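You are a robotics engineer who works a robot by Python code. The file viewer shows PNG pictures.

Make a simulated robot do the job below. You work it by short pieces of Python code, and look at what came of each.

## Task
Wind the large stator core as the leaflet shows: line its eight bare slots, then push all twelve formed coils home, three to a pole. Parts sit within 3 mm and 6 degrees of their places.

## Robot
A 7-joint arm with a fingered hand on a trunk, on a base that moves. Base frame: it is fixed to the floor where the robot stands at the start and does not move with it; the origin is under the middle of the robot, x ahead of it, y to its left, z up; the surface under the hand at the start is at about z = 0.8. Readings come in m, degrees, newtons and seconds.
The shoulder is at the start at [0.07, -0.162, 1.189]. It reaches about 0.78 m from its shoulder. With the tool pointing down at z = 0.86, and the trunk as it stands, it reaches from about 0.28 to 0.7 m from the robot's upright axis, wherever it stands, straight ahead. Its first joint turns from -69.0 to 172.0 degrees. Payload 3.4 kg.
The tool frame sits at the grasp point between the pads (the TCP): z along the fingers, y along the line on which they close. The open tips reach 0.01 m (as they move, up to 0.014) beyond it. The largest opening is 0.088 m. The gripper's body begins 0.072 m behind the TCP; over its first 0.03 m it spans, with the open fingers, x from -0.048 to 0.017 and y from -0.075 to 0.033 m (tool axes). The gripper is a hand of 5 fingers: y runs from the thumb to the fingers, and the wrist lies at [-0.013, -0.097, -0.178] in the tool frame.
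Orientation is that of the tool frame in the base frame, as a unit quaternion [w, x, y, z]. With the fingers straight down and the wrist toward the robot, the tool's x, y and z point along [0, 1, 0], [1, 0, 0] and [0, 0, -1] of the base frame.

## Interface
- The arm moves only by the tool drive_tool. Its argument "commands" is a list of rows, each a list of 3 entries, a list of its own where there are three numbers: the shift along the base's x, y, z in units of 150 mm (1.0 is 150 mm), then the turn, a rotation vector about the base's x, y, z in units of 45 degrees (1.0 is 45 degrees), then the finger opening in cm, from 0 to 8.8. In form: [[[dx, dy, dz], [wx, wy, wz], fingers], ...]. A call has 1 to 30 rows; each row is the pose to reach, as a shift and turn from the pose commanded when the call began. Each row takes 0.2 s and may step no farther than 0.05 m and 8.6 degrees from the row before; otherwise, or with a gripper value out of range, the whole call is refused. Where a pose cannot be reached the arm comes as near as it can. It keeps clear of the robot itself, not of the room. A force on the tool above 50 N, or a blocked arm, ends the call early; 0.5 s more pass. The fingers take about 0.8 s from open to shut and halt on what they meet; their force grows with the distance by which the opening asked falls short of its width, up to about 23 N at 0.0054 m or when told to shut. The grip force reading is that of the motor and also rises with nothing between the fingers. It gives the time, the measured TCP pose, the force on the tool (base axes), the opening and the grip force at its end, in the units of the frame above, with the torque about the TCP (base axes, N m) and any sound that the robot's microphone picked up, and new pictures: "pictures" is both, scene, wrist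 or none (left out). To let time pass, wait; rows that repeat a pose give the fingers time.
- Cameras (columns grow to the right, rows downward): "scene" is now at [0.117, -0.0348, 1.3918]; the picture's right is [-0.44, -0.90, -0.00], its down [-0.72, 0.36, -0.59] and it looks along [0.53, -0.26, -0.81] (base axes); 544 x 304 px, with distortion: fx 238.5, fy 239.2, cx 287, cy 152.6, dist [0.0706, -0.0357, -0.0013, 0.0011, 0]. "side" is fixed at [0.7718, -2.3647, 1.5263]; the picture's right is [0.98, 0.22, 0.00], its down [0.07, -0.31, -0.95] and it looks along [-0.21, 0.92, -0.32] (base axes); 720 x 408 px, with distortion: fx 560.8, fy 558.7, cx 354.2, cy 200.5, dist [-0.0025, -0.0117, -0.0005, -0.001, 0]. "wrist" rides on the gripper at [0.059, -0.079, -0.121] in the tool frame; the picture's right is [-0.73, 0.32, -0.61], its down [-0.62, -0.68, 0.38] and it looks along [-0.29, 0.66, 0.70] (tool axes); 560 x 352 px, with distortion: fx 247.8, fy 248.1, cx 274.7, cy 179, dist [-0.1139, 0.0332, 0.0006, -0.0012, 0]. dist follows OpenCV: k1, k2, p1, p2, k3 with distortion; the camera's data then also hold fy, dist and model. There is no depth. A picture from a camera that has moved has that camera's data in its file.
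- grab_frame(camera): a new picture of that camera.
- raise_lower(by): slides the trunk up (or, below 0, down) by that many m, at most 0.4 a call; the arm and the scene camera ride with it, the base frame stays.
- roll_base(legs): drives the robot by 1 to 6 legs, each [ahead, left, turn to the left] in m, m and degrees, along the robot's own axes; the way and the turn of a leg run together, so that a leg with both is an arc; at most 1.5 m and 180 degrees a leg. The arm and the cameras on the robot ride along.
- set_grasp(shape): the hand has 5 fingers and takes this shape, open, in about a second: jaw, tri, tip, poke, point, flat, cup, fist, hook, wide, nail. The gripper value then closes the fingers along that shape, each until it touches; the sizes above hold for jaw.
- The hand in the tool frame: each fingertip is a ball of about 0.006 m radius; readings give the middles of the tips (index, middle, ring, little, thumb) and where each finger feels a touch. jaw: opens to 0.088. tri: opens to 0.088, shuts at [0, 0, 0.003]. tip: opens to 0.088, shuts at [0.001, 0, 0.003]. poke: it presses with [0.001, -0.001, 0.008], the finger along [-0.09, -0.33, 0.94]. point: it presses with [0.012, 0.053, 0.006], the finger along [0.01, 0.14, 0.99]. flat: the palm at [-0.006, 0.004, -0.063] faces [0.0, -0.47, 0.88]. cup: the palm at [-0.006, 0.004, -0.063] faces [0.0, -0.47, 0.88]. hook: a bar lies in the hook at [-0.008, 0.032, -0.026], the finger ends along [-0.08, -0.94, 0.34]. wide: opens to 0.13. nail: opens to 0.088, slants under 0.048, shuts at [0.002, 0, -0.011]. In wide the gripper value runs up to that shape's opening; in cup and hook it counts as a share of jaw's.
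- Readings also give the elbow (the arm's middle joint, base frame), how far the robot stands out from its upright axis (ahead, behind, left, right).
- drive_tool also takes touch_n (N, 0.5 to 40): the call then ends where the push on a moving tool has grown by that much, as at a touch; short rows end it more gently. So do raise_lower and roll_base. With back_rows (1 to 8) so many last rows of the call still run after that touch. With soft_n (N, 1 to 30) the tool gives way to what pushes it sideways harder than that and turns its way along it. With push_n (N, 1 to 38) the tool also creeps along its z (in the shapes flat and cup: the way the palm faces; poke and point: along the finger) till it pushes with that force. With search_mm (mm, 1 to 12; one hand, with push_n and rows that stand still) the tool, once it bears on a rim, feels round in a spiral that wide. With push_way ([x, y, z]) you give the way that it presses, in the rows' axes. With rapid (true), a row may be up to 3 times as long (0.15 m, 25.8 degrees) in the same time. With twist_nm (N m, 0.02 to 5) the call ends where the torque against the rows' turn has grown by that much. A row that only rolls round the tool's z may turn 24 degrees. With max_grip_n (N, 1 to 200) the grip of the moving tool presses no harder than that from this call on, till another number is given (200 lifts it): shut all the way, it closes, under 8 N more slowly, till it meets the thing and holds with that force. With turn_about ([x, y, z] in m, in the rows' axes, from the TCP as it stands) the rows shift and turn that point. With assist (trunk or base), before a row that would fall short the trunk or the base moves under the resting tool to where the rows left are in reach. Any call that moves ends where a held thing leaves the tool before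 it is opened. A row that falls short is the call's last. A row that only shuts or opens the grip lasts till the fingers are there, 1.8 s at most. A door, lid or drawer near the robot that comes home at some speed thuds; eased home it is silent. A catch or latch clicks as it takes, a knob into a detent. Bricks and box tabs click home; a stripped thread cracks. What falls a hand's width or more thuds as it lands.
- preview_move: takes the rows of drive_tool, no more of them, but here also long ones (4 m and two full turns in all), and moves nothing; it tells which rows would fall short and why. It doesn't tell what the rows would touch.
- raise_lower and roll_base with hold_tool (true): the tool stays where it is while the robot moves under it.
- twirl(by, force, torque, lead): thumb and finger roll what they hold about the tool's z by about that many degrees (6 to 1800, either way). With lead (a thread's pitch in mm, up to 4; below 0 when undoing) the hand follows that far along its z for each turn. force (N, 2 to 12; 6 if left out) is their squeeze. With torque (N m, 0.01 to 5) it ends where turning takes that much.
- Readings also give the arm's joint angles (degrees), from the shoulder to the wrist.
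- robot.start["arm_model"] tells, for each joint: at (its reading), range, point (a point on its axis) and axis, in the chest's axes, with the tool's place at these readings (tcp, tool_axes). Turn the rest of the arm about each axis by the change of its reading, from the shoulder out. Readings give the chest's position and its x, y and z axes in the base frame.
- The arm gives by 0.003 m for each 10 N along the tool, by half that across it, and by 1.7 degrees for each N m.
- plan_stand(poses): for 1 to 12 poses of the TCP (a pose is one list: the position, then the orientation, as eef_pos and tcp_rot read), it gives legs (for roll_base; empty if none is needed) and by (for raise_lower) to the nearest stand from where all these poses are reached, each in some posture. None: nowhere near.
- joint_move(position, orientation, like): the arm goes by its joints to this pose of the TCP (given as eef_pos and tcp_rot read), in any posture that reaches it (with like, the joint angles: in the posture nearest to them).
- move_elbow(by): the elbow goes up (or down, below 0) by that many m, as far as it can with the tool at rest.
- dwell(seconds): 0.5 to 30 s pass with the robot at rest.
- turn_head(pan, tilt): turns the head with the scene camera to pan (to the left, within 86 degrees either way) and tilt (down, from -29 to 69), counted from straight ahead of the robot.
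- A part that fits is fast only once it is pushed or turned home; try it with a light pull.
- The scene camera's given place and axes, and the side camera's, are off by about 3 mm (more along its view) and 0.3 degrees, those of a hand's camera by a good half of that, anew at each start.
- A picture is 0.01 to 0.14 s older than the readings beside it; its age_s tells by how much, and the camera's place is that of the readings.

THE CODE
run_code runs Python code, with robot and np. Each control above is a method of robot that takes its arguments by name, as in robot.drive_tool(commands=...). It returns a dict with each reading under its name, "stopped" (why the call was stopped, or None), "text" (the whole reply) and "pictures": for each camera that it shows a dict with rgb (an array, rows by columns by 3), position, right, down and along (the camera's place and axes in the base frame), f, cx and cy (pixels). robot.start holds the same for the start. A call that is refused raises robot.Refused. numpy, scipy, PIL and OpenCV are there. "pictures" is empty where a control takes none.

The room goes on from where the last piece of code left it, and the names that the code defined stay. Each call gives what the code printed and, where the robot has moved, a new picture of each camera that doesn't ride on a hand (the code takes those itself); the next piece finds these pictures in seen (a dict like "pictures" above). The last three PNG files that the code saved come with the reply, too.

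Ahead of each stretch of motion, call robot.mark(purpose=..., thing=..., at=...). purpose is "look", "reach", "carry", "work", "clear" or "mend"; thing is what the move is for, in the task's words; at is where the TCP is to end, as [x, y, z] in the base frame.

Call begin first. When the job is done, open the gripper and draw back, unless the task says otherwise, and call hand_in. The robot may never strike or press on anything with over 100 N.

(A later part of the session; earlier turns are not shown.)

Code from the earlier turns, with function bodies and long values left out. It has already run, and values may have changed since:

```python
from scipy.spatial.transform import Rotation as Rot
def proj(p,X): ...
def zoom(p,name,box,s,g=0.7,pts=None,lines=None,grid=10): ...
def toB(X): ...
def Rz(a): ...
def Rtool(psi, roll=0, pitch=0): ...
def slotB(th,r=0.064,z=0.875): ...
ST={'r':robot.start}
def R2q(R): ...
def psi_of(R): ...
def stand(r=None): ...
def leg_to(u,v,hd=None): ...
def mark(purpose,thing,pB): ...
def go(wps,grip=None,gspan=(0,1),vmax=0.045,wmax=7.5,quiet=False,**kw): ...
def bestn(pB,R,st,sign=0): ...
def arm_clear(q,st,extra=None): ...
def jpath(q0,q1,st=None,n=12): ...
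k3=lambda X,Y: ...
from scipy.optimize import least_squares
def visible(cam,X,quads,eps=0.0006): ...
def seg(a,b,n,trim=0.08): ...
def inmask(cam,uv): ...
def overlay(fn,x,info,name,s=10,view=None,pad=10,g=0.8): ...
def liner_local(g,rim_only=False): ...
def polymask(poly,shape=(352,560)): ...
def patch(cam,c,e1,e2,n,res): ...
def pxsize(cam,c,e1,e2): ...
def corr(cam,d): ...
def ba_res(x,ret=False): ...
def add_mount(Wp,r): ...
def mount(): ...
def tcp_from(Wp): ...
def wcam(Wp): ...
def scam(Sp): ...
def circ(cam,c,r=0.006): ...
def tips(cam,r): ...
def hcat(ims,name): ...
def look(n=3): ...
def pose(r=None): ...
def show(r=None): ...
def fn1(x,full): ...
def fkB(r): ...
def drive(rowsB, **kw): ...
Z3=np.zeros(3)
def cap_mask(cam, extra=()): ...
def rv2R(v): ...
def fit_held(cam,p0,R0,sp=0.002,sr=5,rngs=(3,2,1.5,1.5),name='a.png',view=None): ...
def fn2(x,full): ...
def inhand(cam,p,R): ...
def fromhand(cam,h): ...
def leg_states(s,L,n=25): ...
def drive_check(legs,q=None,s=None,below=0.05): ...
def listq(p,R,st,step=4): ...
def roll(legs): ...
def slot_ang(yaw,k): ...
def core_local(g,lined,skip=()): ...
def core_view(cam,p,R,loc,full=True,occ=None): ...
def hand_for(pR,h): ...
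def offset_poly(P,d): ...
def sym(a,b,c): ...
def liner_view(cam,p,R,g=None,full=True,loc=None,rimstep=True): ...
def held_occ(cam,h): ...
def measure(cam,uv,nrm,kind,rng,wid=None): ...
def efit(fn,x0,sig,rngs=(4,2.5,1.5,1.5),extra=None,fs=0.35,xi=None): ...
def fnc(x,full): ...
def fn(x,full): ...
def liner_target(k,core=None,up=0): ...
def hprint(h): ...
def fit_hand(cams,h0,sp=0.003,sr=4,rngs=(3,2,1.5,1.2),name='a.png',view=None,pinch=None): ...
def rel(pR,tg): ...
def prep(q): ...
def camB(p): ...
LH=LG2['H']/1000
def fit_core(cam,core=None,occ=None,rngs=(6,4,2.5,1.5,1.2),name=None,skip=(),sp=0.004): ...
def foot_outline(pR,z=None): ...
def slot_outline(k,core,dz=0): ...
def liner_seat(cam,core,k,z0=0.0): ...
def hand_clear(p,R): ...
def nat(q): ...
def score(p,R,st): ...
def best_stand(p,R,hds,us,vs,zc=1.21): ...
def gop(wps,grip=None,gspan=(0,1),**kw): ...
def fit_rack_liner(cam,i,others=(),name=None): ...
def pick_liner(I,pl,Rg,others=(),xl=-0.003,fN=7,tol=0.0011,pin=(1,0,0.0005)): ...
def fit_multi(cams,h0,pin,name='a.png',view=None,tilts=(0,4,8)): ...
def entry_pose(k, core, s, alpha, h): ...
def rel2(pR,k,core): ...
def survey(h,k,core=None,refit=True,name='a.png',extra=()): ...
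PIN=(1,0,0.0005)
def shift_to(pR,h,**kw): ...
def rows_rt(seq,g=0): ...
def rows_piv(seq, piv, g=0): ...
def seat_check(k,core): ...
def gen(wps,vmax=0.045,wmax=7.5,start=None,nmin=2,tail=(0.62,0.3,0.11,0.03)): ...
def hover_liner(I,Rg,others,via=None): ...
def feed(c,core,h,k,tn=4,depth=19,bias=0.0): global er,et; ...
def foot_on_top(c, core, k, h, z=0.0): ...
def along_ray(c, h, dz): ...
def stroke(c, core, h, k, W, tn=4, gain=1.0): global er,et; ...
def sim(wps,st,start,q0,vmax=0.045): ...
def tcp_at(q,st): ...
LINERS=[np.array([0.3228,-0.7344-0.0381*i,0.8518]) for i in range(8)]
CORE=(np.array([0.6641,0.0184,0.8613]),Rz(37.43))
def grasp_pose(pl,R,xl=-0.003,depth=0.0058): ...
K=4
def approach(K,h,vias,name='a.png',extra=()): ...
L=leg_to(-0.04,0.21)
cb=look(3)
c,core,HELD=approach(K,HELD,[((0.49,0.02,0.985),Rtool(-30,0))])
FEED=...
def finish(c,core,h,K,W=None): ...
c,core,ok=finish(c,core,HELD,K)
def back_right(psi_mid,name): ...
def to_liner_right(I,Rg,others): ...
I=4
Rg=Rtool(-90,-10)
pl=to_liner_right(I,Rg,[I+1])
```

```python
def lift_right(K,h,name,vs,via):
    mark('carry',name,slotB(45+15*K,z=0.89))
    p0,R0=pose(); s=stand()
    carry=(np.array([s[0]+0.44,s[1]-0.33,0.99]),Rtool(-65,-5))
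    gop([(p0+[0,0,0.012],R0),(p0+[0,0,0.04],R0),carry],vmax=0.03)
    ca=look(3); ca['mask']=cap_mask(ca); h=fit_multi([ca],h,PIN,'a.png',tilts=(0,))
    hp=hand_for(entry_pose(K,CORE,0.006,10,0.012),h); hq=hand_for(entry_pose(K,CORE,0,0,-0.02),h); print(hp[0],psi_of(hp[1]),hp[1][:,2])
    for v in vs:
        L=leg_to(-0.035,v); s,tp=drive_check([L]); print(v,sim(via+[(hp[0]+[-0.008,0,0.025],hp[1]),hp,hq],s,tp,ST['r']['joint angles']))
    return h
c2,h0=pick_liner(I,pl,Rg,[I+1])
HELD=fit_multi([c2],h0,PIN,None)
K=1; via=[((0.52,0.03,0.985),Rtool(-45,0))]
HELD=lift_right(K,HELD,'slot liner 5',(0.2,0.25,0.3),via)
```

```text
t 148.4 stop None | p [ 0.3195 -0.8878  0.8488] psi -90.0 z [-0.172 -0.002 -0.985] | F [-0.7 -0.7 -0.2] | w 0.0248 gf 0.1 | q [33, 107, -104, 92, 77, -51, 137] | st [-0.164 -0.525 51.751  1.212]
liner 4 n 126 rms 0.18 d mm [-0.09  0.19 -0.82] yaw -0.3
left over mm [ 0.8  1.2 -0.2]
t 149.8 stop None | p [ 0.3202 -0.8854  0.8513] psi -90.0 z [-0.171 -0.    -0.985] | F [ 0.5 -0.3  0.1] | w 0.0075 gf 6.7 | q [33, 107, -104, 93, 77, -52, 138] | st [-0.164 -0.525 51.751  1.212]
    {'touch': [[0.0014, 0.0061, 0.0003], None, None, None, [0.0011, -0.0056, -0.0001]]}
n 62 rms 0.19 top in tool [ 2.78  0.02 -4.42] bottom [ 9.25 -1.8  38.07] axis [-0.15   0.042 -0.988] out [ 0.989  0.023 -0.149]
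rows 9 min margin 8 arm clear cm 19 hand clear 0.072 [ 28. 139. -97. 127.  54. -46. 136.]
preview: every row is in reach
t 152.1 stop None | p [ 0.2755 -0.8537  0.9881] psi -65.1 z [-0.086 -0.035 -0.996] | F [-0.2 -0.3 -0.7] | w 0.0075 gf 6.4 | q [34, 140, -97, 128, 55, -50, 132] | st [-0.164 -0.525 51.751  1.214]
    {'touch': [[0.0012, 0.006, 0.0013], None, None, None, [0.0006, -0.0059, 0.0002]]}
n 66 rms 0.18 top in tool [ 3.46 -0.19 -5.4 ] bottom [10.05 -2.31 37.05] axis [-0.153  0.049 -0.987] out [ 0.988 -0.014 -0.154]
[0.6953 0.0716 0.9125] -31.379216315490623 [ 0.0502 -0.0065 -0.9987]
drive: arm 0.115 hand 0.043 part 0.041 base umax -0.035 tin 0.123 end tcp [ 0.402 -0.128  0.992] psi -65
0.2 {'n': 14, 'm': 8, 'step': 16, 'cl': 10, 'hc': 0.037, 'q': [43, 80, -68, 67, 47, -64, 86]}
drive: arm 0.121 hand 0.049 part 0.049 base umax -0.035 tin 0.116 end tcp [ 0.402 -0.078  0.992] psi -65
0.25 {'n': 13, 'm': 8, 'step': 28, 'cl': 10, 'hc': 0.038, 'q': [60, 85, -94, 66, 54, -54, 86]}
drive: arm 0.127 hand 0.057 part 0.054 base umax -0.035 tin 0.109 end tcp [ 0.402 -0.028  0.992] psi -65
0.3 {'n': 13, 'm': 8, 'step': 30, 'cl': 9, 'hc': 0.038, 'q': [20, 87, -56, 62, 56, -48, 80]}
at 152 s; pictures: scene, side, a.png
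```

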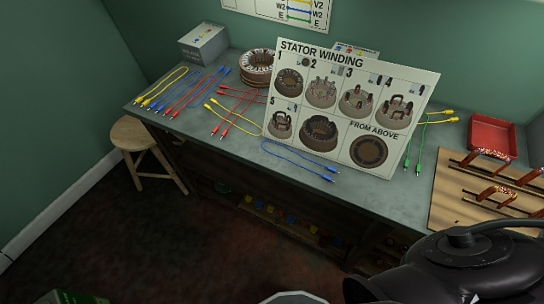

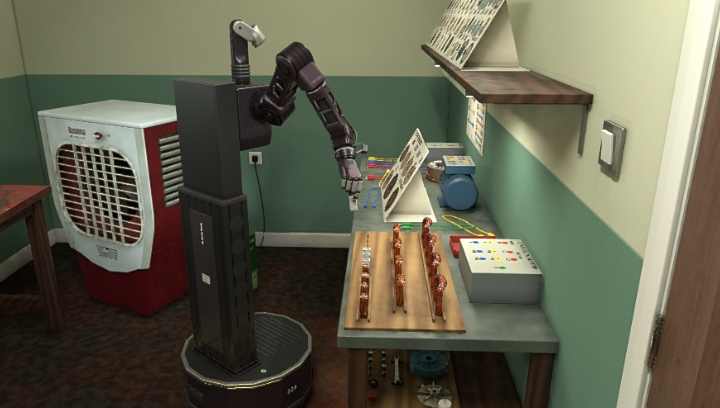

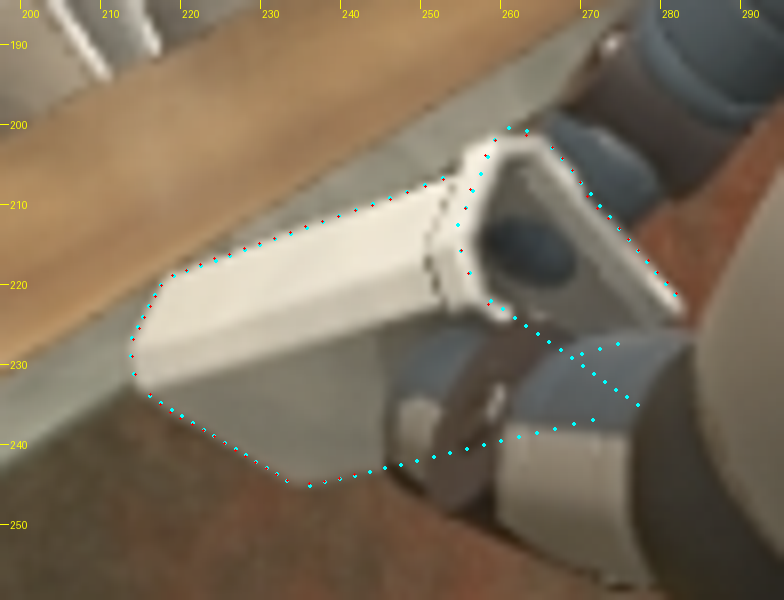

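```python
L=leg_to(-0.035,0.27); drive_check([L]); roll([L])
cb=look(3); cb['mask']=cap_mask(cb); HELD=fit_multi([cb],HELD,PIN,None,tilts=(0,))
c,core,HELD=approach(K,HELD,via)
```

```text
drive: arm 0.124 hand 0.053 part 0.051 base umax -0.035 tin 0.113 end tcp [ 0.402 -0.058  0.992] psi -65
t 156.6 stop None | p [ 0.3924 -0.0298  0.988 ] psi -63.9 z [-0.089 -0.039 -0.995] | F [-0.4 -0.2  0. ] | w 0.0064 gf 6.8 | q [34, 140, -97, 128, 55, -50, 132] | st [-0.055  0.291 52.953  1.213]
    {'touch': [[0.0009, 0.007, 0.0019], None, None, None, [0.001, -0.0056, 0.0008]]}
n 59 rms 0.23 top in tool [ 3.53  0.09 -5.09] bottom [10.51 -1.43 37.33] axis [-0.162  0.035 -0.986] out [ 0.987  0.017 -0.162]
rows 12 min margin 9 arm clear cm 10 hand clear 0.043 [ 32.  93. -70.  62.  67. -38.  77.]
preview: every row is in reach
t 159.7 stop None | p [0.6954 0.0708 0.9131] psi -29.4 z [ 0.038 -0.01  -0.999] | F [-0.  -0.2  0.1] | w 0.0063 gf 6.8 | q [26, 95, -65, 64, 67, -38, 79] | st [-0.053  0.292 52.956  1.213]
    {'touch': [[0.0009, 0.007, 0.0017], None, None, None, [0.001, -0.0053, 0.0007]]}
core n 220 rms 0.15 [0.6644 0.0173 0.8613] yaw 37.48 [-0.0006  0.0012]
n 51 rms 0.23 top in tool [ 3.7   0.13 -5.24] bottom [10.6  -1.47 37.19] axis [-0.16   0.037 -0.986] out [ 0.987  0.027 -0.159]
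front foot (out,aside,up) mm [ 6.28  0.13 12.43] rot [ 0.22 -9.87 -0.58]
t 160.8 stop None | p [0.6951 0.0727 0.903 ] psi -29.0 z [ 0.045 -0.004 -0.999] | F [-0.7  0.2 -0.3] | w 0.0063 gf 6.8 | q [25, 94, -66, 64, 66, -36, 81] | st [-0.053  0.292 52.956  1.213]
    {'touch': [[0.001, 0.0069, 0.0025], None, None, None, [0.0019, -0.0045, 0.001]]}
core n 217 rms 0.15 [0.6643 0.019  0.8613] yaw 37.44 [-0.0002  0.0013]
front foot (out,aside,up) mm [6.71 0.41 2.27] rot [  0.03 -10.34  -0.09]
at 161 s; pictures: scene, side, a.png
```

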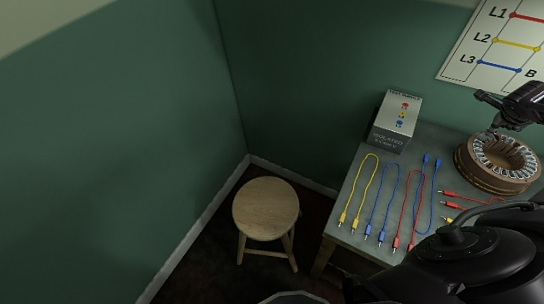

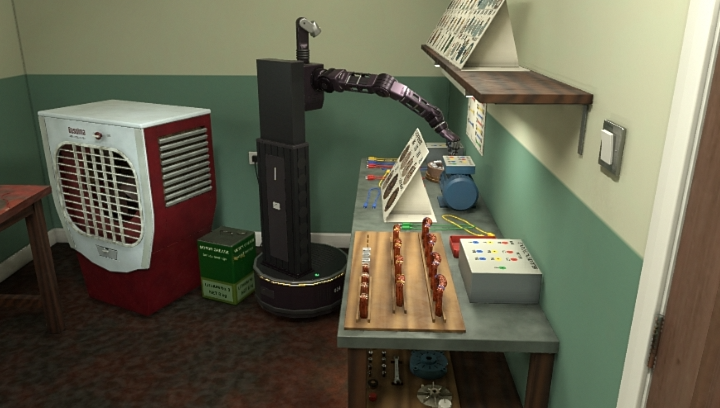

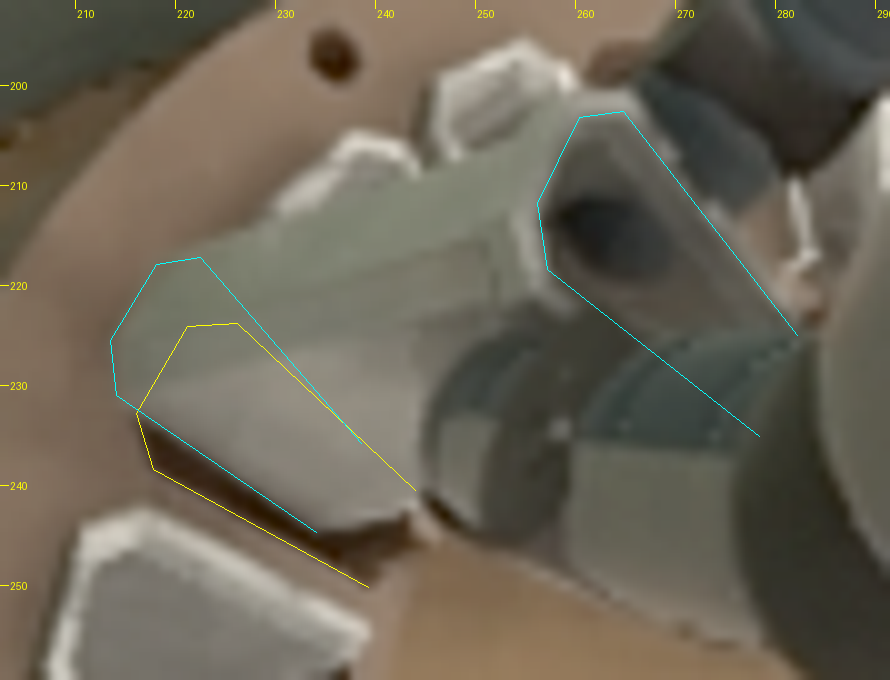

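```python
c,core,ok=finish(c,core,HELD,K); print(ok)
if ok:
    import shutil; shutil.copy('a.png','c.png')
    I=5; Rg=Rtool(-90,-20)
    s=stand(); p0,R0=pose(); carry=(np.array([s[0]+0.445,s[1]-0.33,0.985]),Rtool(-70,-8))
    mark('clear','slot liner 5',carry[0])
    gop([(p0+[-0.006,0,0.035],R0),((0.54,0.02,0.975),Rtool(-50,-6)),carry],2.4,(0.1,0.6))
    pl=to_liner_right(I,Rg,[I+1])
```

```text
t 163.9 stop None | p [0.6956 0.0734 0.8822] psi -28.5 z [-0.039 -0.152 -0.988] | F [ 0.7  0.1 -0.5] | w 0.0063 gf 7.4 | q [28, 86, -62, 57, 59, -47, 74] | st [-0.053  0.292 52.953  1.213]
    {'touch': [[0.0016, 0.0066, 0.0021], None, None, None, [0.0024, -0.0053, 0.0006]]}
core n 209 rms 0.17 [0.6644 0.0183 0.8622] yaw 37.51 [0.0001 0.003 ]
front foot (out,aside,up) mm [  1.46   0.67 -18.37] rot [-0.02 -0.64 -0.05]
t 165.3 stop None | p [0.6955 0.0731 0.8818] psi -28.5 z [-0.039 -0.152 -0.988] | F [-0.3  0.2  0.7] | w 0.0188 gf 0.0 | q [28, 86, -62, 57, 59, -47, 74] | st [-0.053  0.292 52.956  1.213]
    {'mean force': [-0.05, -0.37, -0.05]}
core n 212 rms 0.16 [0.6644 0.0183 0.8624] yaw 37.51 [0.0007 0.003 ]
slot 1 offset mm [ 0.07 -0.03  0.08] n 28 rms 0.11
True
rows 12 min margin 10 arm clear cm 10 hand clear 0.040 [ 32. 136. -96. 123.  62. -53. 130.]
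preview: every row is in reach
t 168.6 stop None | p [ 0.3922 -0.0402  0.9851] psi -70.2 z [-0.139 -0.047 -0.989] | F [-0.2  0.1 -0.6] | w 0.0217 gf 0.1 | q [32, 137, -96, 124, 63, -53, 130] | st [-0.054  0.291 52.953  1.213]
drive: arm 0.120 hand 0.061 part 0.078 base umax -0.054 tin 0.096 end tcp [ 0.278 -0.892  0.987] psi -71
{'n': 8, 'm': 12, 'step': 12, 'cl': 17, 'hc': 0.052, 'q': [36, 103, -106, 82, 89, -58, 120]}
t 173.3 stop None | p [ 0.2819 -0.8957  0.985 ] psi -70.8 z [-0.138 -0.048 -0.989] | F [-1.   0.4  0.5] | w 0.0217 gf 0.0 | q [32, 137, -96, 124, 62, -54, 131] | st [-0.159 -0.561 52.2    1.214]
rows 8 min margin 13 arm clear cm 19 hand clear 0.072 [  38.  107. -105.   86.   87.  -62.  120.]
preview: every row is in reach
t 175.3 stop None | p [ 0.3221 -0.9274  0.8692] psi -90.0 z [-0.343 -0.002 -0.939] | F [ 0.1 -0.5 -0.4] | w 0.0217 gf 0.1 | q [28, 106, -99, 86, 89, -59, 121] | st [-0.16  -0.561 52.192  1.214]
liner 5 n 158 rms 0.16 d mm [0.05 0.   1.23] yaw 0.3
to go mm [ -1.1   2.5 -18.7]
at 175 s; pictures: scene, side, c.png, a.png
```

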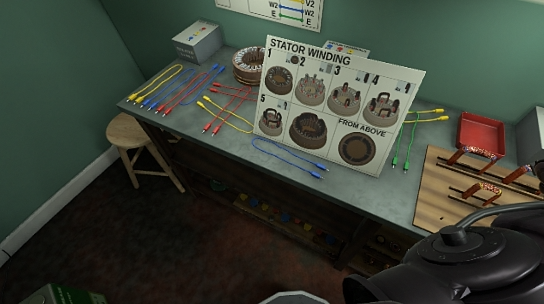

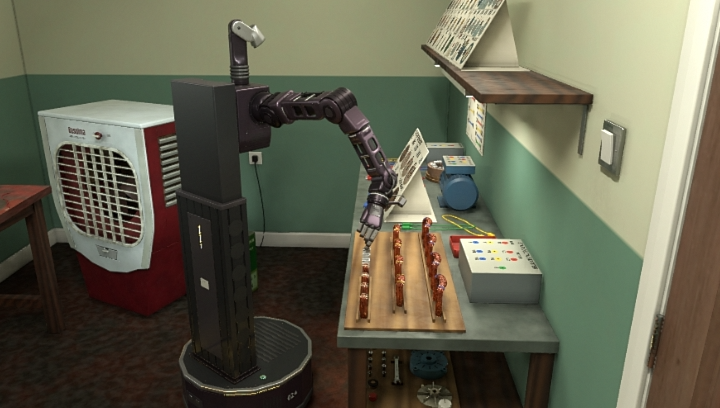

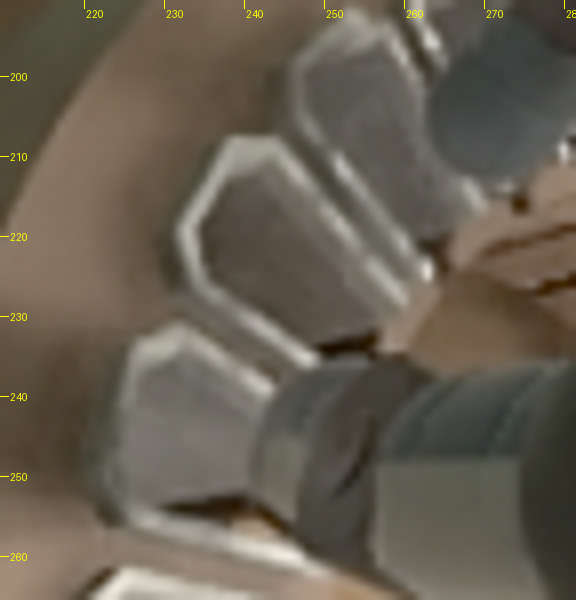

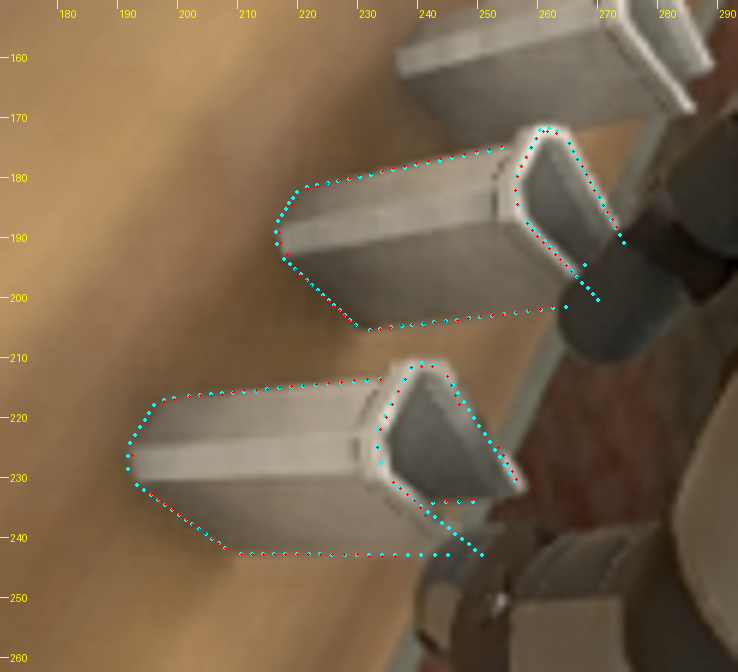

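```python
c2,h0=pick_liner(I,pl,Rg,[I+1])
HELD=fit_multi([c2],h0,PIN,None)
K=7; via=[((0.50,0.04,0.985),Rtool(-10,-8))]
HELD=lift_right(K,HELD,'slot liner 6',(0.17,0.21,0.25),via)
```

```text
t 176.4 stop None | p [ 0.3214 -0.9227  0.8506] psi -89.9 z [-0.342 -0.004 -0.94 ] | F [-0.   0.5  0.4] | w 0.0217 gf 0.0 | q [28, 104, -100, 85, 89, -57, 123] | st [-0.16  -0.561 52.192  1.214]
liner 5 n 119 rms 0.20 d mm [-0.21  0.49  0.02] yaw -0.4
left over mm [-0.6 -1.7 -1.3]
t 177.9 stop None | p [ 0.3212 -0.9254  0.8494] psi -90.0 z [-0.342 -0.005 -0.94 ] | F [ 0.8 -0.7  0.6] | w 0.0072 gf 7.2 | q [28, 103, -100, 84, 89, -57, 122] | st [-0.16  -0.561 52.192  1.214]
    {'touch': [[0.0017, 0.0054, 0.0018], None, None, None, [-0.0001, -0.0056, 0.0019]]}
n 63 rms 0.18 top in tool [ 0.65  0.12 -4.66] bottom [15.3  -2.64 35.69] axis [-0.341  0.064 -0.938] out [ 0.94   0.003 -0.341]
rows 10 min margin 8 arm clear cm 18 hand clear 0.065 [ 25. 138. -97. 127.  52. -43. 138.]
preview: every row is in reach
t 180.1 stop None | p [ 0.2788 -0.8896  0.9887] psi -65.2 z [-0.081 -0.027 -0.996] | F [-0.1 -0.4 -0.6] | w 0.0074 gf 7.1 | q [33, 140, -98, 128, 54, -49, 133] | st [-0.159 -0.562 52.192  1.212]
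    {'touch': [[0.0018, 0.0068, 0.0014], None, None, None, [0.0017, -0.0059, 0.0007]]}
n 59 rms 0.15 top in tool [ 0.65  0.11 -5.25] bottom [15.71 -2.85 34.94] axis [-0.35   0.069 -0.934] out [ 0.936 -0.005 -0.351]
[0.6093 0.0503 0.913 ] 58.980638697690495 [ 0.1904 -0.0377 -0.981 ]
drive: arm 0.112 hand 0.044 part 0.040 base umax -0.035 tin 0.129 end tcp [ 0.4   -0.157  0.991] psi -65
0.17 {'n': 22, 'm': 7, 'step': 20, 'cl': 5, 'hc': 0.031, 'q': [63, 105, -110, 92, 64, 1, 3]}
drive: arm 0.117 hand 0.044 part 0.045 base umax -0.035 tin 0.122 end tcp [ 0.4   -0.117  0.991] psi -65
0.21 {'n': 22, 'm': 7, 'step': 13, 'cl': 6, 'hc': 0.041, 'q': [73, 108, -118, 88, 0, 7, 63]}
drive: arm 0.121 hand 0.049 part 0.049 base umax -0.035 tin 0.117 end tcp [ 0.4   -0.077  0.991] psi -65
0.25 {'n': 22, 'm': 7, 'step': 17, 'cl': 6, 'hc': 0.067, 'q': [80, 111, -124, 82, -6, 15, 65]}
at 180 s; pictures: scene, side, a.png
```

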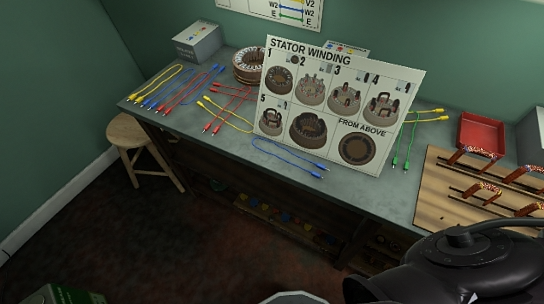

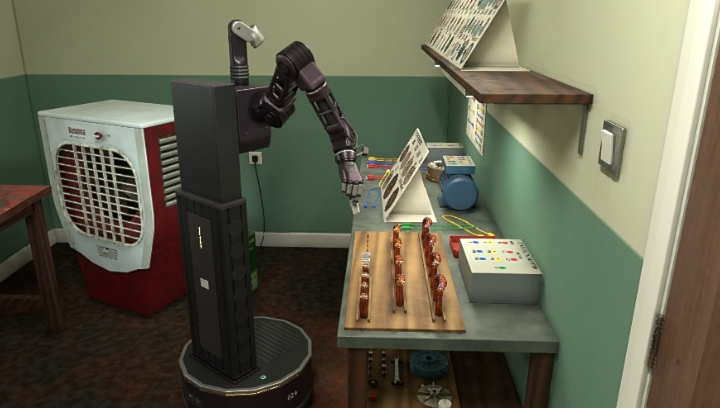

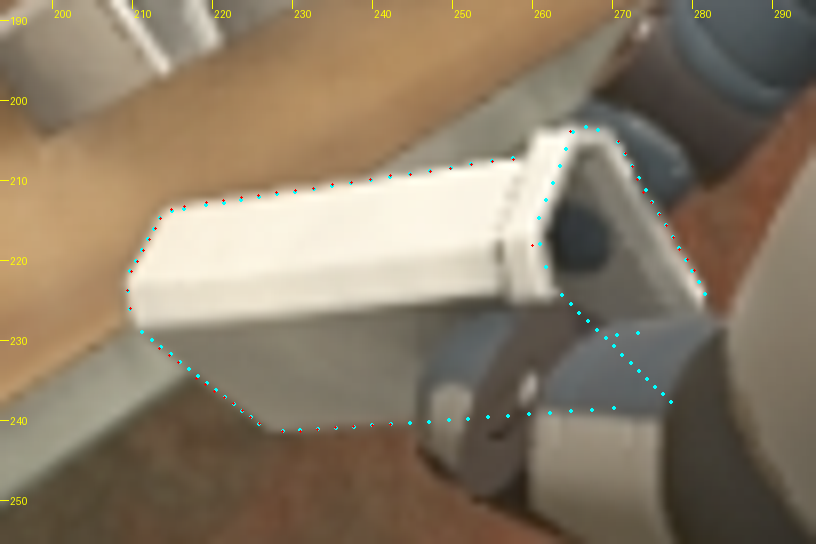

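```python
L=leg_to(-0.035,0.28); drive_check([L]); roll([L])
cb=look(3); cb['mask']=cap_mask(cb); HELD=fit_multi([cb],HELD,PIN,None,tilts=(0,))
c,core,HELD=approach(K,HELD,[((0.52,0.03,0.985),Rtool(-5,-10))]); print(toB(ST['r']['elbow']))
```

```text
drive: arm 0.125 hand 0.053 part 0.054 base umax -0.035 tin 0.113 end tcp [ 0.4   -0.047  0.991] psi -65
t 184.7 stop None | p [ 0.3806 -0.0551  0.9897] psi -64.6 z [-0.077 -0.031 -0.997] | F [-0.2 -0.3 -0.6] | w 0.0074 gf 6.9 | q [33, 140, -98, 128, 53, -49, 133] | st [-0.058  0.272 52.407  1.213]
    {'touch': [[0.0008, 0.0062, 0.0026], None, None, None, [0.0011, -0.0058, 0.0008]]}
n 62 rms 0.16 top in tool [ 0.86 -0.38 -5.85] bottom [15.89 -3.13 34.36] axis [-0.349  0.064 -0.935] out [ 0.936 -0.023 -0.352]
rows 20 min margin 8 arm clear cm 6 hand clear 0.090 [ 20. 103. -88.  64.  33.  39.  55.]
preview: every row is in reach
t 188.9 stop None | p [0.6099 0.0516 0.9121] psi 57.8 z [ 0.187 -0.044 -0.981] | F [-0.  -0.8  0.1] | w 0.0058 gf 7.3 | q [43, 104, -101, 65, 16, 36, 64] | st [-0.058  0.273 52.413  1.212]
    {'touch': [[0.0014, 0.0058, 0.0022], None, None, None, [0.0015, -0.0061, 0.0019]]}
core n 245 rms 0.15 [0.664  0.0183 0.8617] yaw 37.39 [-0.0011  0.0023]
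n 56 rms 0.19 top in tool [ 1.35 -0.27 -5.89] bottom [16.34 -2.11 34.39] axis [-0.348  0.043 -0.936] out [ 0.937  0.016 -0.348]
front foot (out,aside,up) mm [ 6.87 -1.68 11.29] rot [ -1.41 -10.04  -2.51]
t 190.0 stop None | p [0.611  0.05   0.9019] psi 60.7 z [ 0.18  -0.053 -0.982] | F [-0.4 -0.3  0.5] | w 0.0072 gf 7.1 | q [43, 102, -102, 62, 16, 39, 63] | st [-0.058  0.273 52.407  1.212]
    {'touch': [[0.0015, 0.006, 0.0018], None, None, None, [0.0011, -0.0047, 0.0015]]}
core n 235 rms 0.14 [0.6653 0.0183 0.8603] yaw 37.45 [-0.0025  0.0025]
front foot (out,aside,up) mm [6.11 0.41 2.64] rot [  0.12 -10.01   0.28]
[0.3365 0.0208 1.2331]
at 190 s; pictures: scene, side, a.png
```

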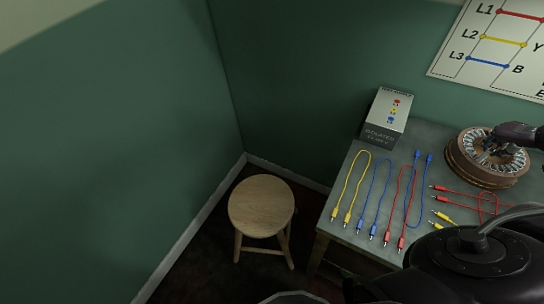

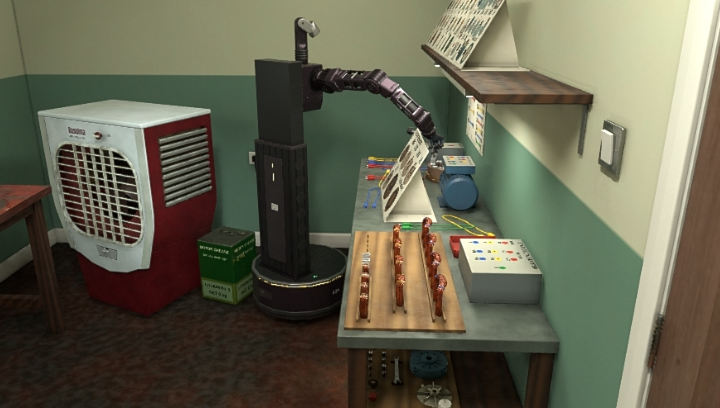

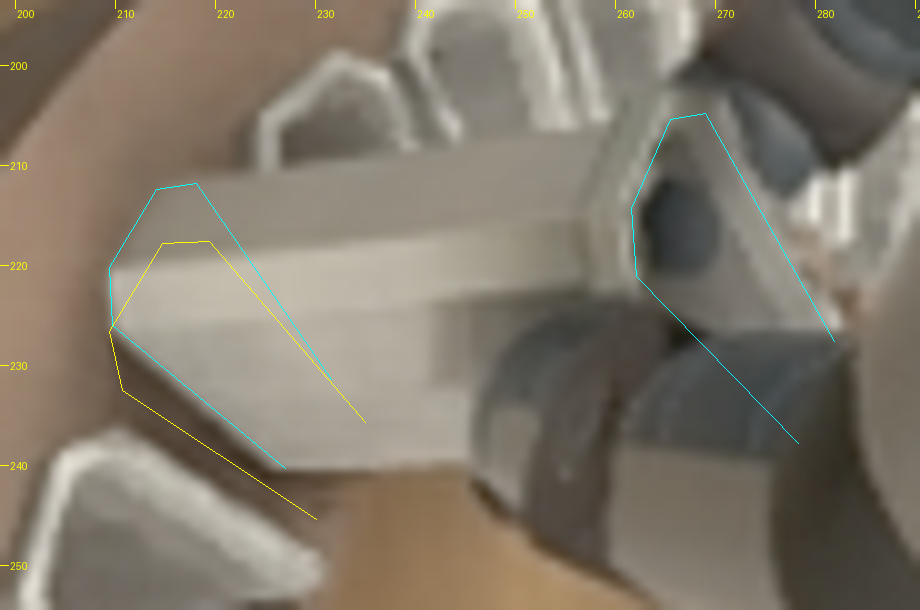

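```python
c,core,ok=finish(c,core,HELD,K); print(ok)
I=6; s=stand(); p0,R0=pose(); q0=ST['r']['joint angles']
for cu,cv,cp in ((0.44,-0.33,-10),(0.44,-0.28,-10),(0.44,-0.33,-30)):
  carry=(np.array([s[0]+cu,s[1]+cv,0.97]),Rtool(cp,-5))
  a=sim([(p0+[0,0,0.035],R0),((0.50,0.02,0.965),Rtool(20,-10)),carry],s,(p0,R0),q0); print('retract',cu,cv,cp,a)
  for hd,u,dv in ((52,-0.16,0.25),(52,-0.2,0.25),(52,-0.2,0.33),(38,-0.18,0.3)):
    L=leg_to(u,LINERS[I][1]+dv,hd); s2,tp=drive_check([L],a['q'],below=0.012)
    Rg=Rtool(0,-8); gp=grasp_pose(LINERS[I],Rg)[0]
    b=sim([(gp+[0,0,0.05],Rg),(gp,Rg)],s2,tp,a['q']); print('  ',hd,u,dv,b)
```

```text
t 192.6 stop stopped in row 10: the force on the tool changed by as much as was asked; the commanded pose now lies on the row's line, as far along as the tool got | p [0.6104 0.0498 0.8991] psi 60.9 z [ 0.295 -0.118 -0.948] | F [ 0.3 -0.4  3.2] | w 0.0091 gf 7.0 | q [48, 105, -106, 70, 22, 28, 50] | st [-0.058  0.273 52.407  1.212]
    {'touch': [[0.0007, 0.005, 0.0027], None, None, None, [0.0002, -0.0058, 0.0006]], 'stopped in row 10': "the force on the tool changed by as much as was asked; the commanded pose now lies on the row's line, as far along as the tool got"}
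core n 253 rms 0.15 [0.664  0.0188 0.8628] yaw 37.48 [-0.002   0.0006]
front foot (out,aside,up) mm [-0.13  0.55 -1.84] rot [ 0.06 -2.14  0.09]
False
retract 0.44 -0.33 -10 {'n': 14, 'm': 0, 'step': 47, 'cl': 7, 'hc': 0.076, 'q': [45, 146, -117, 122, -6, -16, 126]}
drive: arm 0.150 hand 0.050 part 0.072 base umax -0.058 tin 0.095 end tcp [ 0.278 -1.049  0.971] psi -11
   52 -0.16 0.25 {'n': 8, 'm': 3, 'step': 7, 'cl': 18, 'hc': 0.057, 'q': [42, 115, -121, 118, -19, -40, 141]}
drive: arm 0.153 hand 0.053 part 0.075 base umax -0.058 tin 0.092 end tcp [ 0.238 -1.049  0.971] psi -11
   52 -0.2 0.25 {'n': 8, 'm': 4, 'step': 8, 'cl': 18, 'hc': 0.057, 'q': [43, 113, -116, 112, -11, -33, 135]}
drive: arm 0.154 hand 0.054 part 0.075 base umax -0.058 tin 0.091 end tcp [ 0.238 -0.969  0.971] psi -11
   52 -0.2 0.33 {'n': 8, 'm': 4, 'step': 7, 'cl': 18, 'hc': 0.057, 'q': [60, 120, -131, 98, -24, -19, 138]}
drive: arm 0.150 hand 0.050 part 0.072 base umax -0.058 tin 0.101 end tcp [ 0.164 -1.095  0.971] psi -25
   38 -0.18 0.3 {'n': 10, 'm': 3, 'step': 7, 'cl': 18, 'hc': 0.057, 'q': [20, 107, -89, 111, -11, -32, 131]}
retract 0.44 -0.28 -10 {'n': 14, 'm': 0, 'step': 57, 'cl': 7, 'hc': 0.105, 'q': [46, 145, -112, 132, 7, -27, 115]}
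drive: arm 0.153 hand 0.054 part 0.074 base umax -0.058 tin 0.095 end tcp [ 0.281 -0.992  0.97 ] psi -10
   52 -0.16 0.25 {'n': 7, 'm': 6, 'step': 7, 'cl': 18, 'hc': 0.057, 'q': [55, 119, -127, 118, -12, -38, 128]}
drive: arm 0.157 hand 0.058 part 0.078 base umax -0.058 tin 0.092 end tcp [ 0.241 -0.992  0.97 ] psi -10
   52 -0.2 0.25 {'n': 8, 'm': 5, 'step': 7, 'cl': 18, 'hc': 0.057, 'q': [53, 115, -121, 112, -6, -33, 125]}
drive: arm 0.158 hand 0.059 part 0.080 base umax -0.058 tin 0.091 end tcp [ 0.241 -0.912  0.97 ] psi -10
   52 -0.2 0.33 {'n': 8, 'm': 4, 'step': 9, 'cl': 18, 'hc': 0.057, 'q': [72, 125, -132, 98, 0, -17, 106]}
drive: arm 0.151 hand 0.050 part 0.072 base umax -0.058 tin 0.101 end tcp [ 0.181 -1.041  0.97 ] psi -24
   38 -0.18 0.3 {'n': 9, 'm': 5, 'step': 8, 'cl': 18, 'hc': 0.057, 'q': [35, 107, -100, 111, -5, -31, 121]}
retract 0.44 -0.33 -30 {'n': 17, 'm': 2, 'step': 30, 'cl': 7, 'hc': 0.079, 'q': [39, 142, -112, 127, 15, -30, 128]}
drive: arm 0.145 hand 0.049 part 0.071 base umax -0.058 tin 0.095 end tcp [ 0.278 -1.041  0.968] psi -29
   52 -0.16 0.25 {'n': 9, 'm': 5, 'step': 7, 'cl': 18, 'hc': 0.057, 'q': [47, 116, -123, 118, -17, -39, 137]}
drive: arm 0.148 hand 0.051 part 0.074 base umax -0.058 tin 0.092 end tcp [ 0.238 -1.041  0.968] psi -29
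   52 -0.2 0.25 {'n': 9, 'm': 6, 'step': 7, 'cl': 18, 'hc': 0.057, 'q': [43, 113, -116, 112, -11, -33, 135]}
drive: arm 0.150 hand 0.052 part 0.075 base umax -0.058 tin 0.091 end tcp [ 0.238 -0.961  0.968] psi -29
   52 -0.2 0.33 {'n': 9, 'm': 6, 'step': 10, 'cl': 18, 'hc': 0.057, 'q': [69, 124, -132, 98, -6, -17, 115]}
drive: arm 0.144 hand 0.048 part 0.070 base umax -0.058 tin 0.101 end tcp [ 0.166 -1.087  0.968] psi -43
   38 -0.18 0.3 {'n': 11, 'm': 6, 'step': 7, 'cl': 18, 'hc': 0.057, 'q': [27, 107, -94, 111, -8, -31, 126]}
at 193 s; pictures: scene, side, b.png
```

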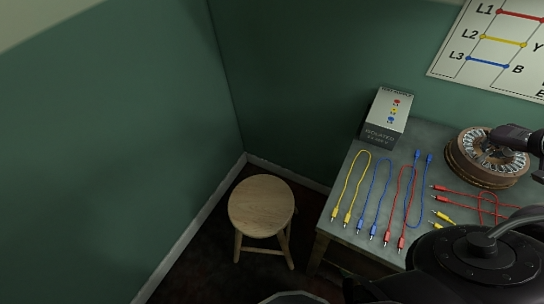

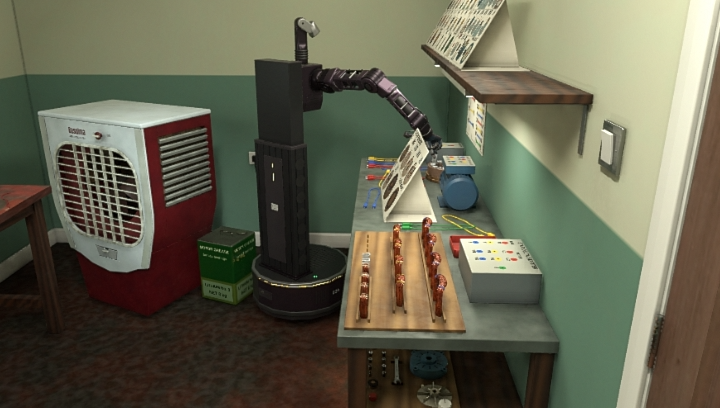

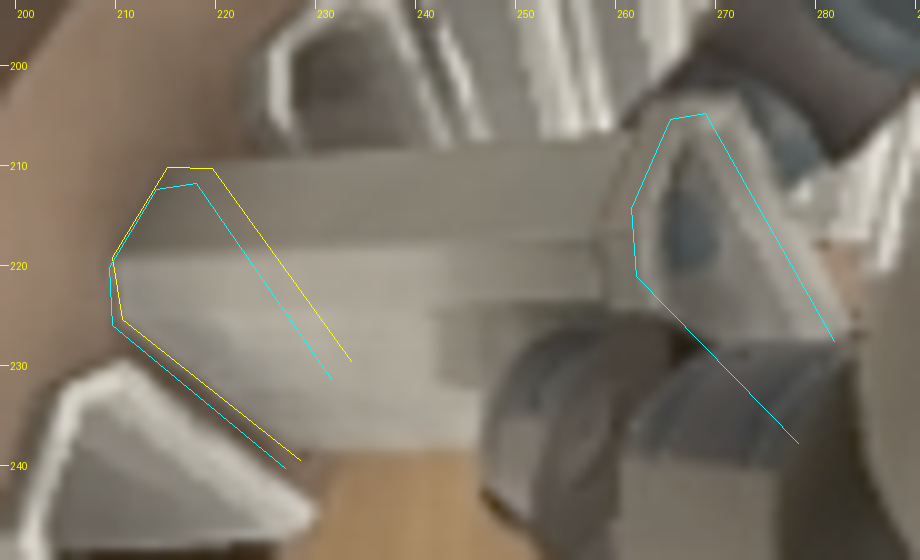

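```python
def inspect(c,core,h0,K,tilts=(0,-3,3)):
    h=fit_multi([c],h0,PIN,None,tilts=tilts); rel2(fromhand(c,h),K,core); foot_on_top(c,core,K,h)
    uv=proj(c,slot_outline(K,core)); box=(*(uv.min(0)-9),*(uv.max(0)+9))
    hcat([zoom(c,None,box,16,g=0.6,grid=5),zoom(c,None,box,16,g=0.6,grid=5,lines=[(uv,(255,255,0)),(proj(c,foot_outline(fromhand(c,h))),(0,255,255))])],'a.png'); return h
h=inspect(c,core,HELD,K)
```

```text
n 45 rms 0.18 top in tool [-0.32  0.06 -6.96] bottom [20.06 -5.3  30.54] axis [-0.474  0.125 -0.872] out [ 0.873 -0.059 -0.483]
front foot (out,aside,up) mm [ 4.82  2.83 -1.45] rot [  4.51 -10.34   5.21]
if on top: corner offsets [[5.3, 3.5], [2.4, 2.9], [2.5, 2.9], [3.5, 3.2], [4.2, 3.4], [6.5, 4.0]]
at 193 s; pictures: a.png
```

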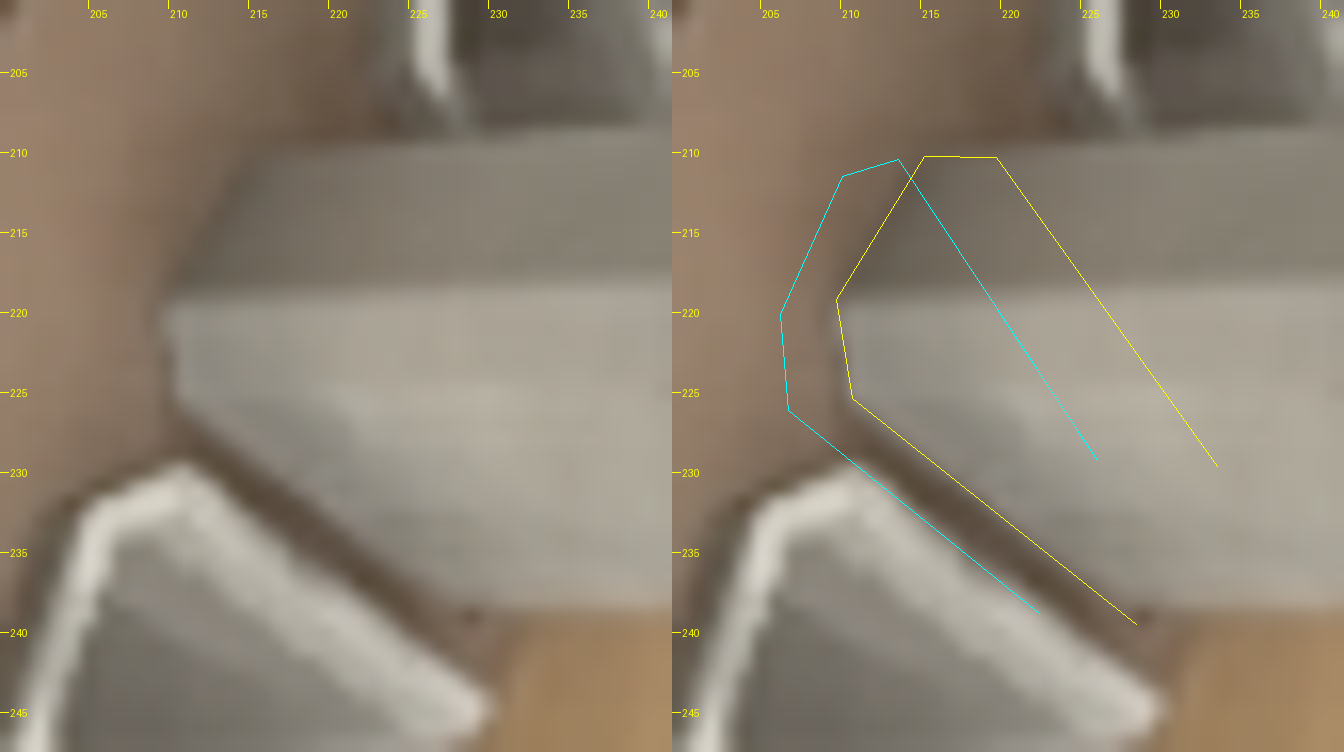

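```python
def fit_corners(c,core,K,h0,pts,ontop=True):
    idx=list(pts); uv=np.array([pts[i] for i in idx],float); piv=np.array([0,0,0.0035])
    def H(x): Rr=rv2R(x[3:]); return (piv+Rr@(h0[0]-piv)+x[:3],Rr@h0[1])
    def res(x):
        F=foot_outline(fromhand(c,H(x))); z=((F-core[0])@core[1][:,2])
        return np.r_[((proj(c,F[idx])-uv)/0.3).ravel(),x[:3]/0.0008,x[3:]/3,[z.min()/0.0003] if ontop else []]
    so=least_squares(res,np.zeros(6),x_scale=[1e-3]*3+[1]*3); h=H(so.x); print(so.x,np.abs(so.fun).max()); rel2(fromhand(c,h),K,core); return h
print(proj(c,foot_outline(fromhand(c,HELD))).round(1))
HELD=fit_corners(c,core,K,HELD,{0:(227,238.5),1:(210.3,225.5),2:(209.8,219.2),3:(215,210.7)})
mark('mend','slot liner 6 into its slot',slotB(150,z=0.885))
p0,R0=pose(); hp=hand_for(entry_pose(K,core,0.0055,10,0.001),HELD)
go([(p0+[0,0,0.003],R0),(hp[0]+[0,0,0.001],hp[1]),hp],vmax=0.006,wmax=4)
c,core,h=survey(HELD,K,core,refit=True)
```

```text
[[227.1 240.3]
 [209.7 226. ]
 [209.5 220.2]
 [214.2 212.5]
 [218.2 211.8]
 [231.6 231.4]]
[-0.0007 -0.0004 -0.0019 -1.0109  3.3274 -2.0763] 2.346123396064453
front foot (out,aside,up) mm [ 1.79  0.55 -0.25] rot [-0.15 -5.37  2.52]
t 193.7 stop None | p [0.6121 0.0512 0.8996] psi 58.2 z [ 0.219 -0.101 -0.971] | F [-0.7 -0.6 -0.8] | w 0.009 gf 7.5 | q [42, 104, -101, 67, 18, 30, 60] | st [-0.058  0.273 52.407  1.212]
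    {'touch': [[0.0009, 0.006, 0.0022], None, None, None, [0.0006, -0.0049, 0.001]]}
core n 242 rms 0.14 [0.665  0.0185 0.8616] yaw 37.54 [-0.0007  0.0009]
n 59 rms 0.19 top in tool [ 1.57 -0.46 -6.98] bottom [18.23 -1.97 32.65] axis [-0.387  0.035 -0.921] out [ 0.921  0.057 -0.385]
front foot (out,aside,up) mm [ 5.56 -0.25 -0.16] rot [ 0.38 -9.02 -4.77]
at 194 s; pictures: scene, side, a.png
```

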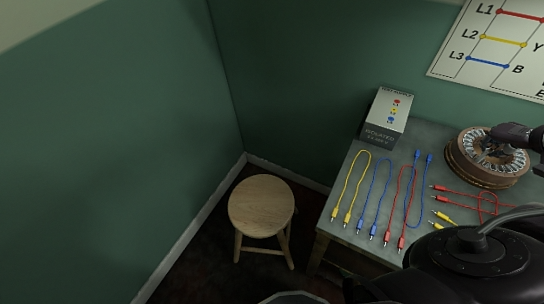

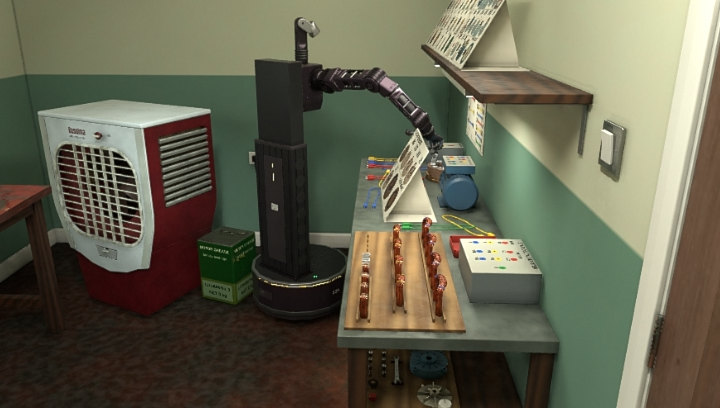

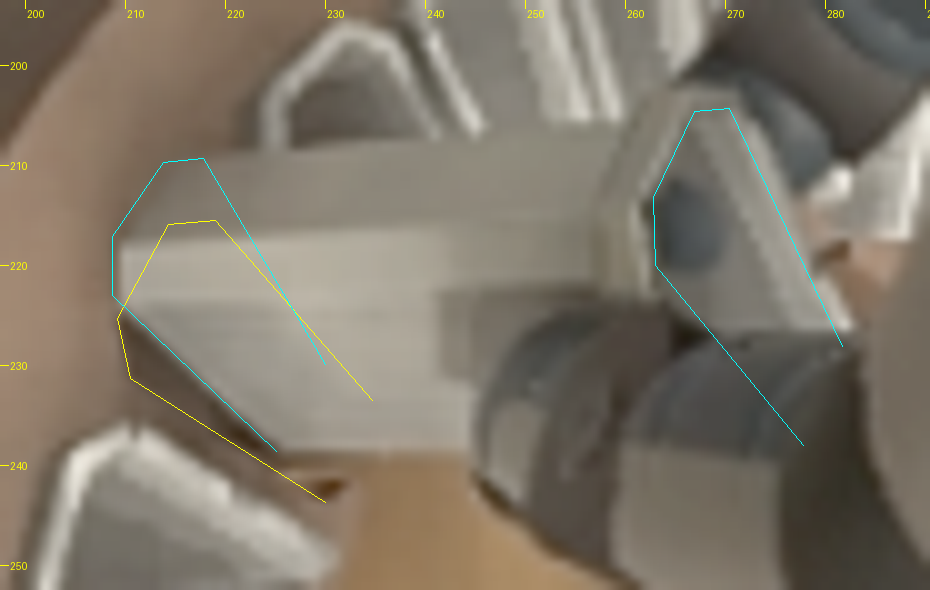

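```python
def stroke(c,core,h,k,W,tn=4):
    # W: aims for the front foot (out,aside,up mm, lean deg); other angle errors go to zero in the first two rows
    p0,R0=c['tcp']; Rk=liner_target(k,core)[1]; rows=[]
    e0=Rot.from_matrix(Rk.T@fromhand(c,h)[1]).as_rotvec(degrees=True)
    for i,(o,b,z,t) in enumerate(W):
        p,R=entry_pose(k,core,o/1000,-t,z/1000); p=p+Rk[:,1]*b/1000
        if i==0:
            fl=np.array([-0.0135,0,-LH]); R2=Rk@rv2R([e0[0]*0.3,t,e0[2]*0.3]); p=p+R@fl-R2@fl; R=R2
        hp=hand_for((p,R),h); rows.append((hp[0]-p0,Rot.from_matrix(hp[1]@R0.T).as_rotvec(degrees=True),0))
    return drive(rows,touch_n=tn)
HELD=(h[0],h[1]@Rz(0.8))
r=stroke(c,core,HELD,K,[(5.4,-0.1,-0.2,-9.5),(4.8,-0.1,-1.3,-10),(3.6,-0.1,-1.9,-10),(2.2,-0.1,-2.0,-10)],tn=3)
c,core,h=survey(HELD,K,core,refit=True)
```

```text
t 195.1 stop None | p [0.6139 0.047  0.8985] psi 62.2 z [ 0.214 -0.065 -0.975] | F [-0.3  0.6  0.4] | w 0.0085 gf 7.1 | q [43, 101, -103, 61, 19, 38, 58] | st [-0.058  0.273 52.407  1.212]
    {'touch': [[0.0012, 0.0061, 0.0019], None, None, None, [0.0017, -0.005, 0.0018]]}
core n 245 rms 0.16 [0.6641 0.0177 0.8619] yaw 37.56 [-0.0008  0.0005]
n 60 rms 0.19 top in tool [ 1.28  0.19 -6.67] bottom [18.23 -1.46 32.83] axis [-0.394  0.038 -0.918] out [ 0.917  0.086 -0.39 ]
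front foot (out,aside,up) mm [ 2.19  0.51 -1.84] rot [  0.37 -10.55  -2.37]
at 195 s; pictures: scene, side, a.png
```

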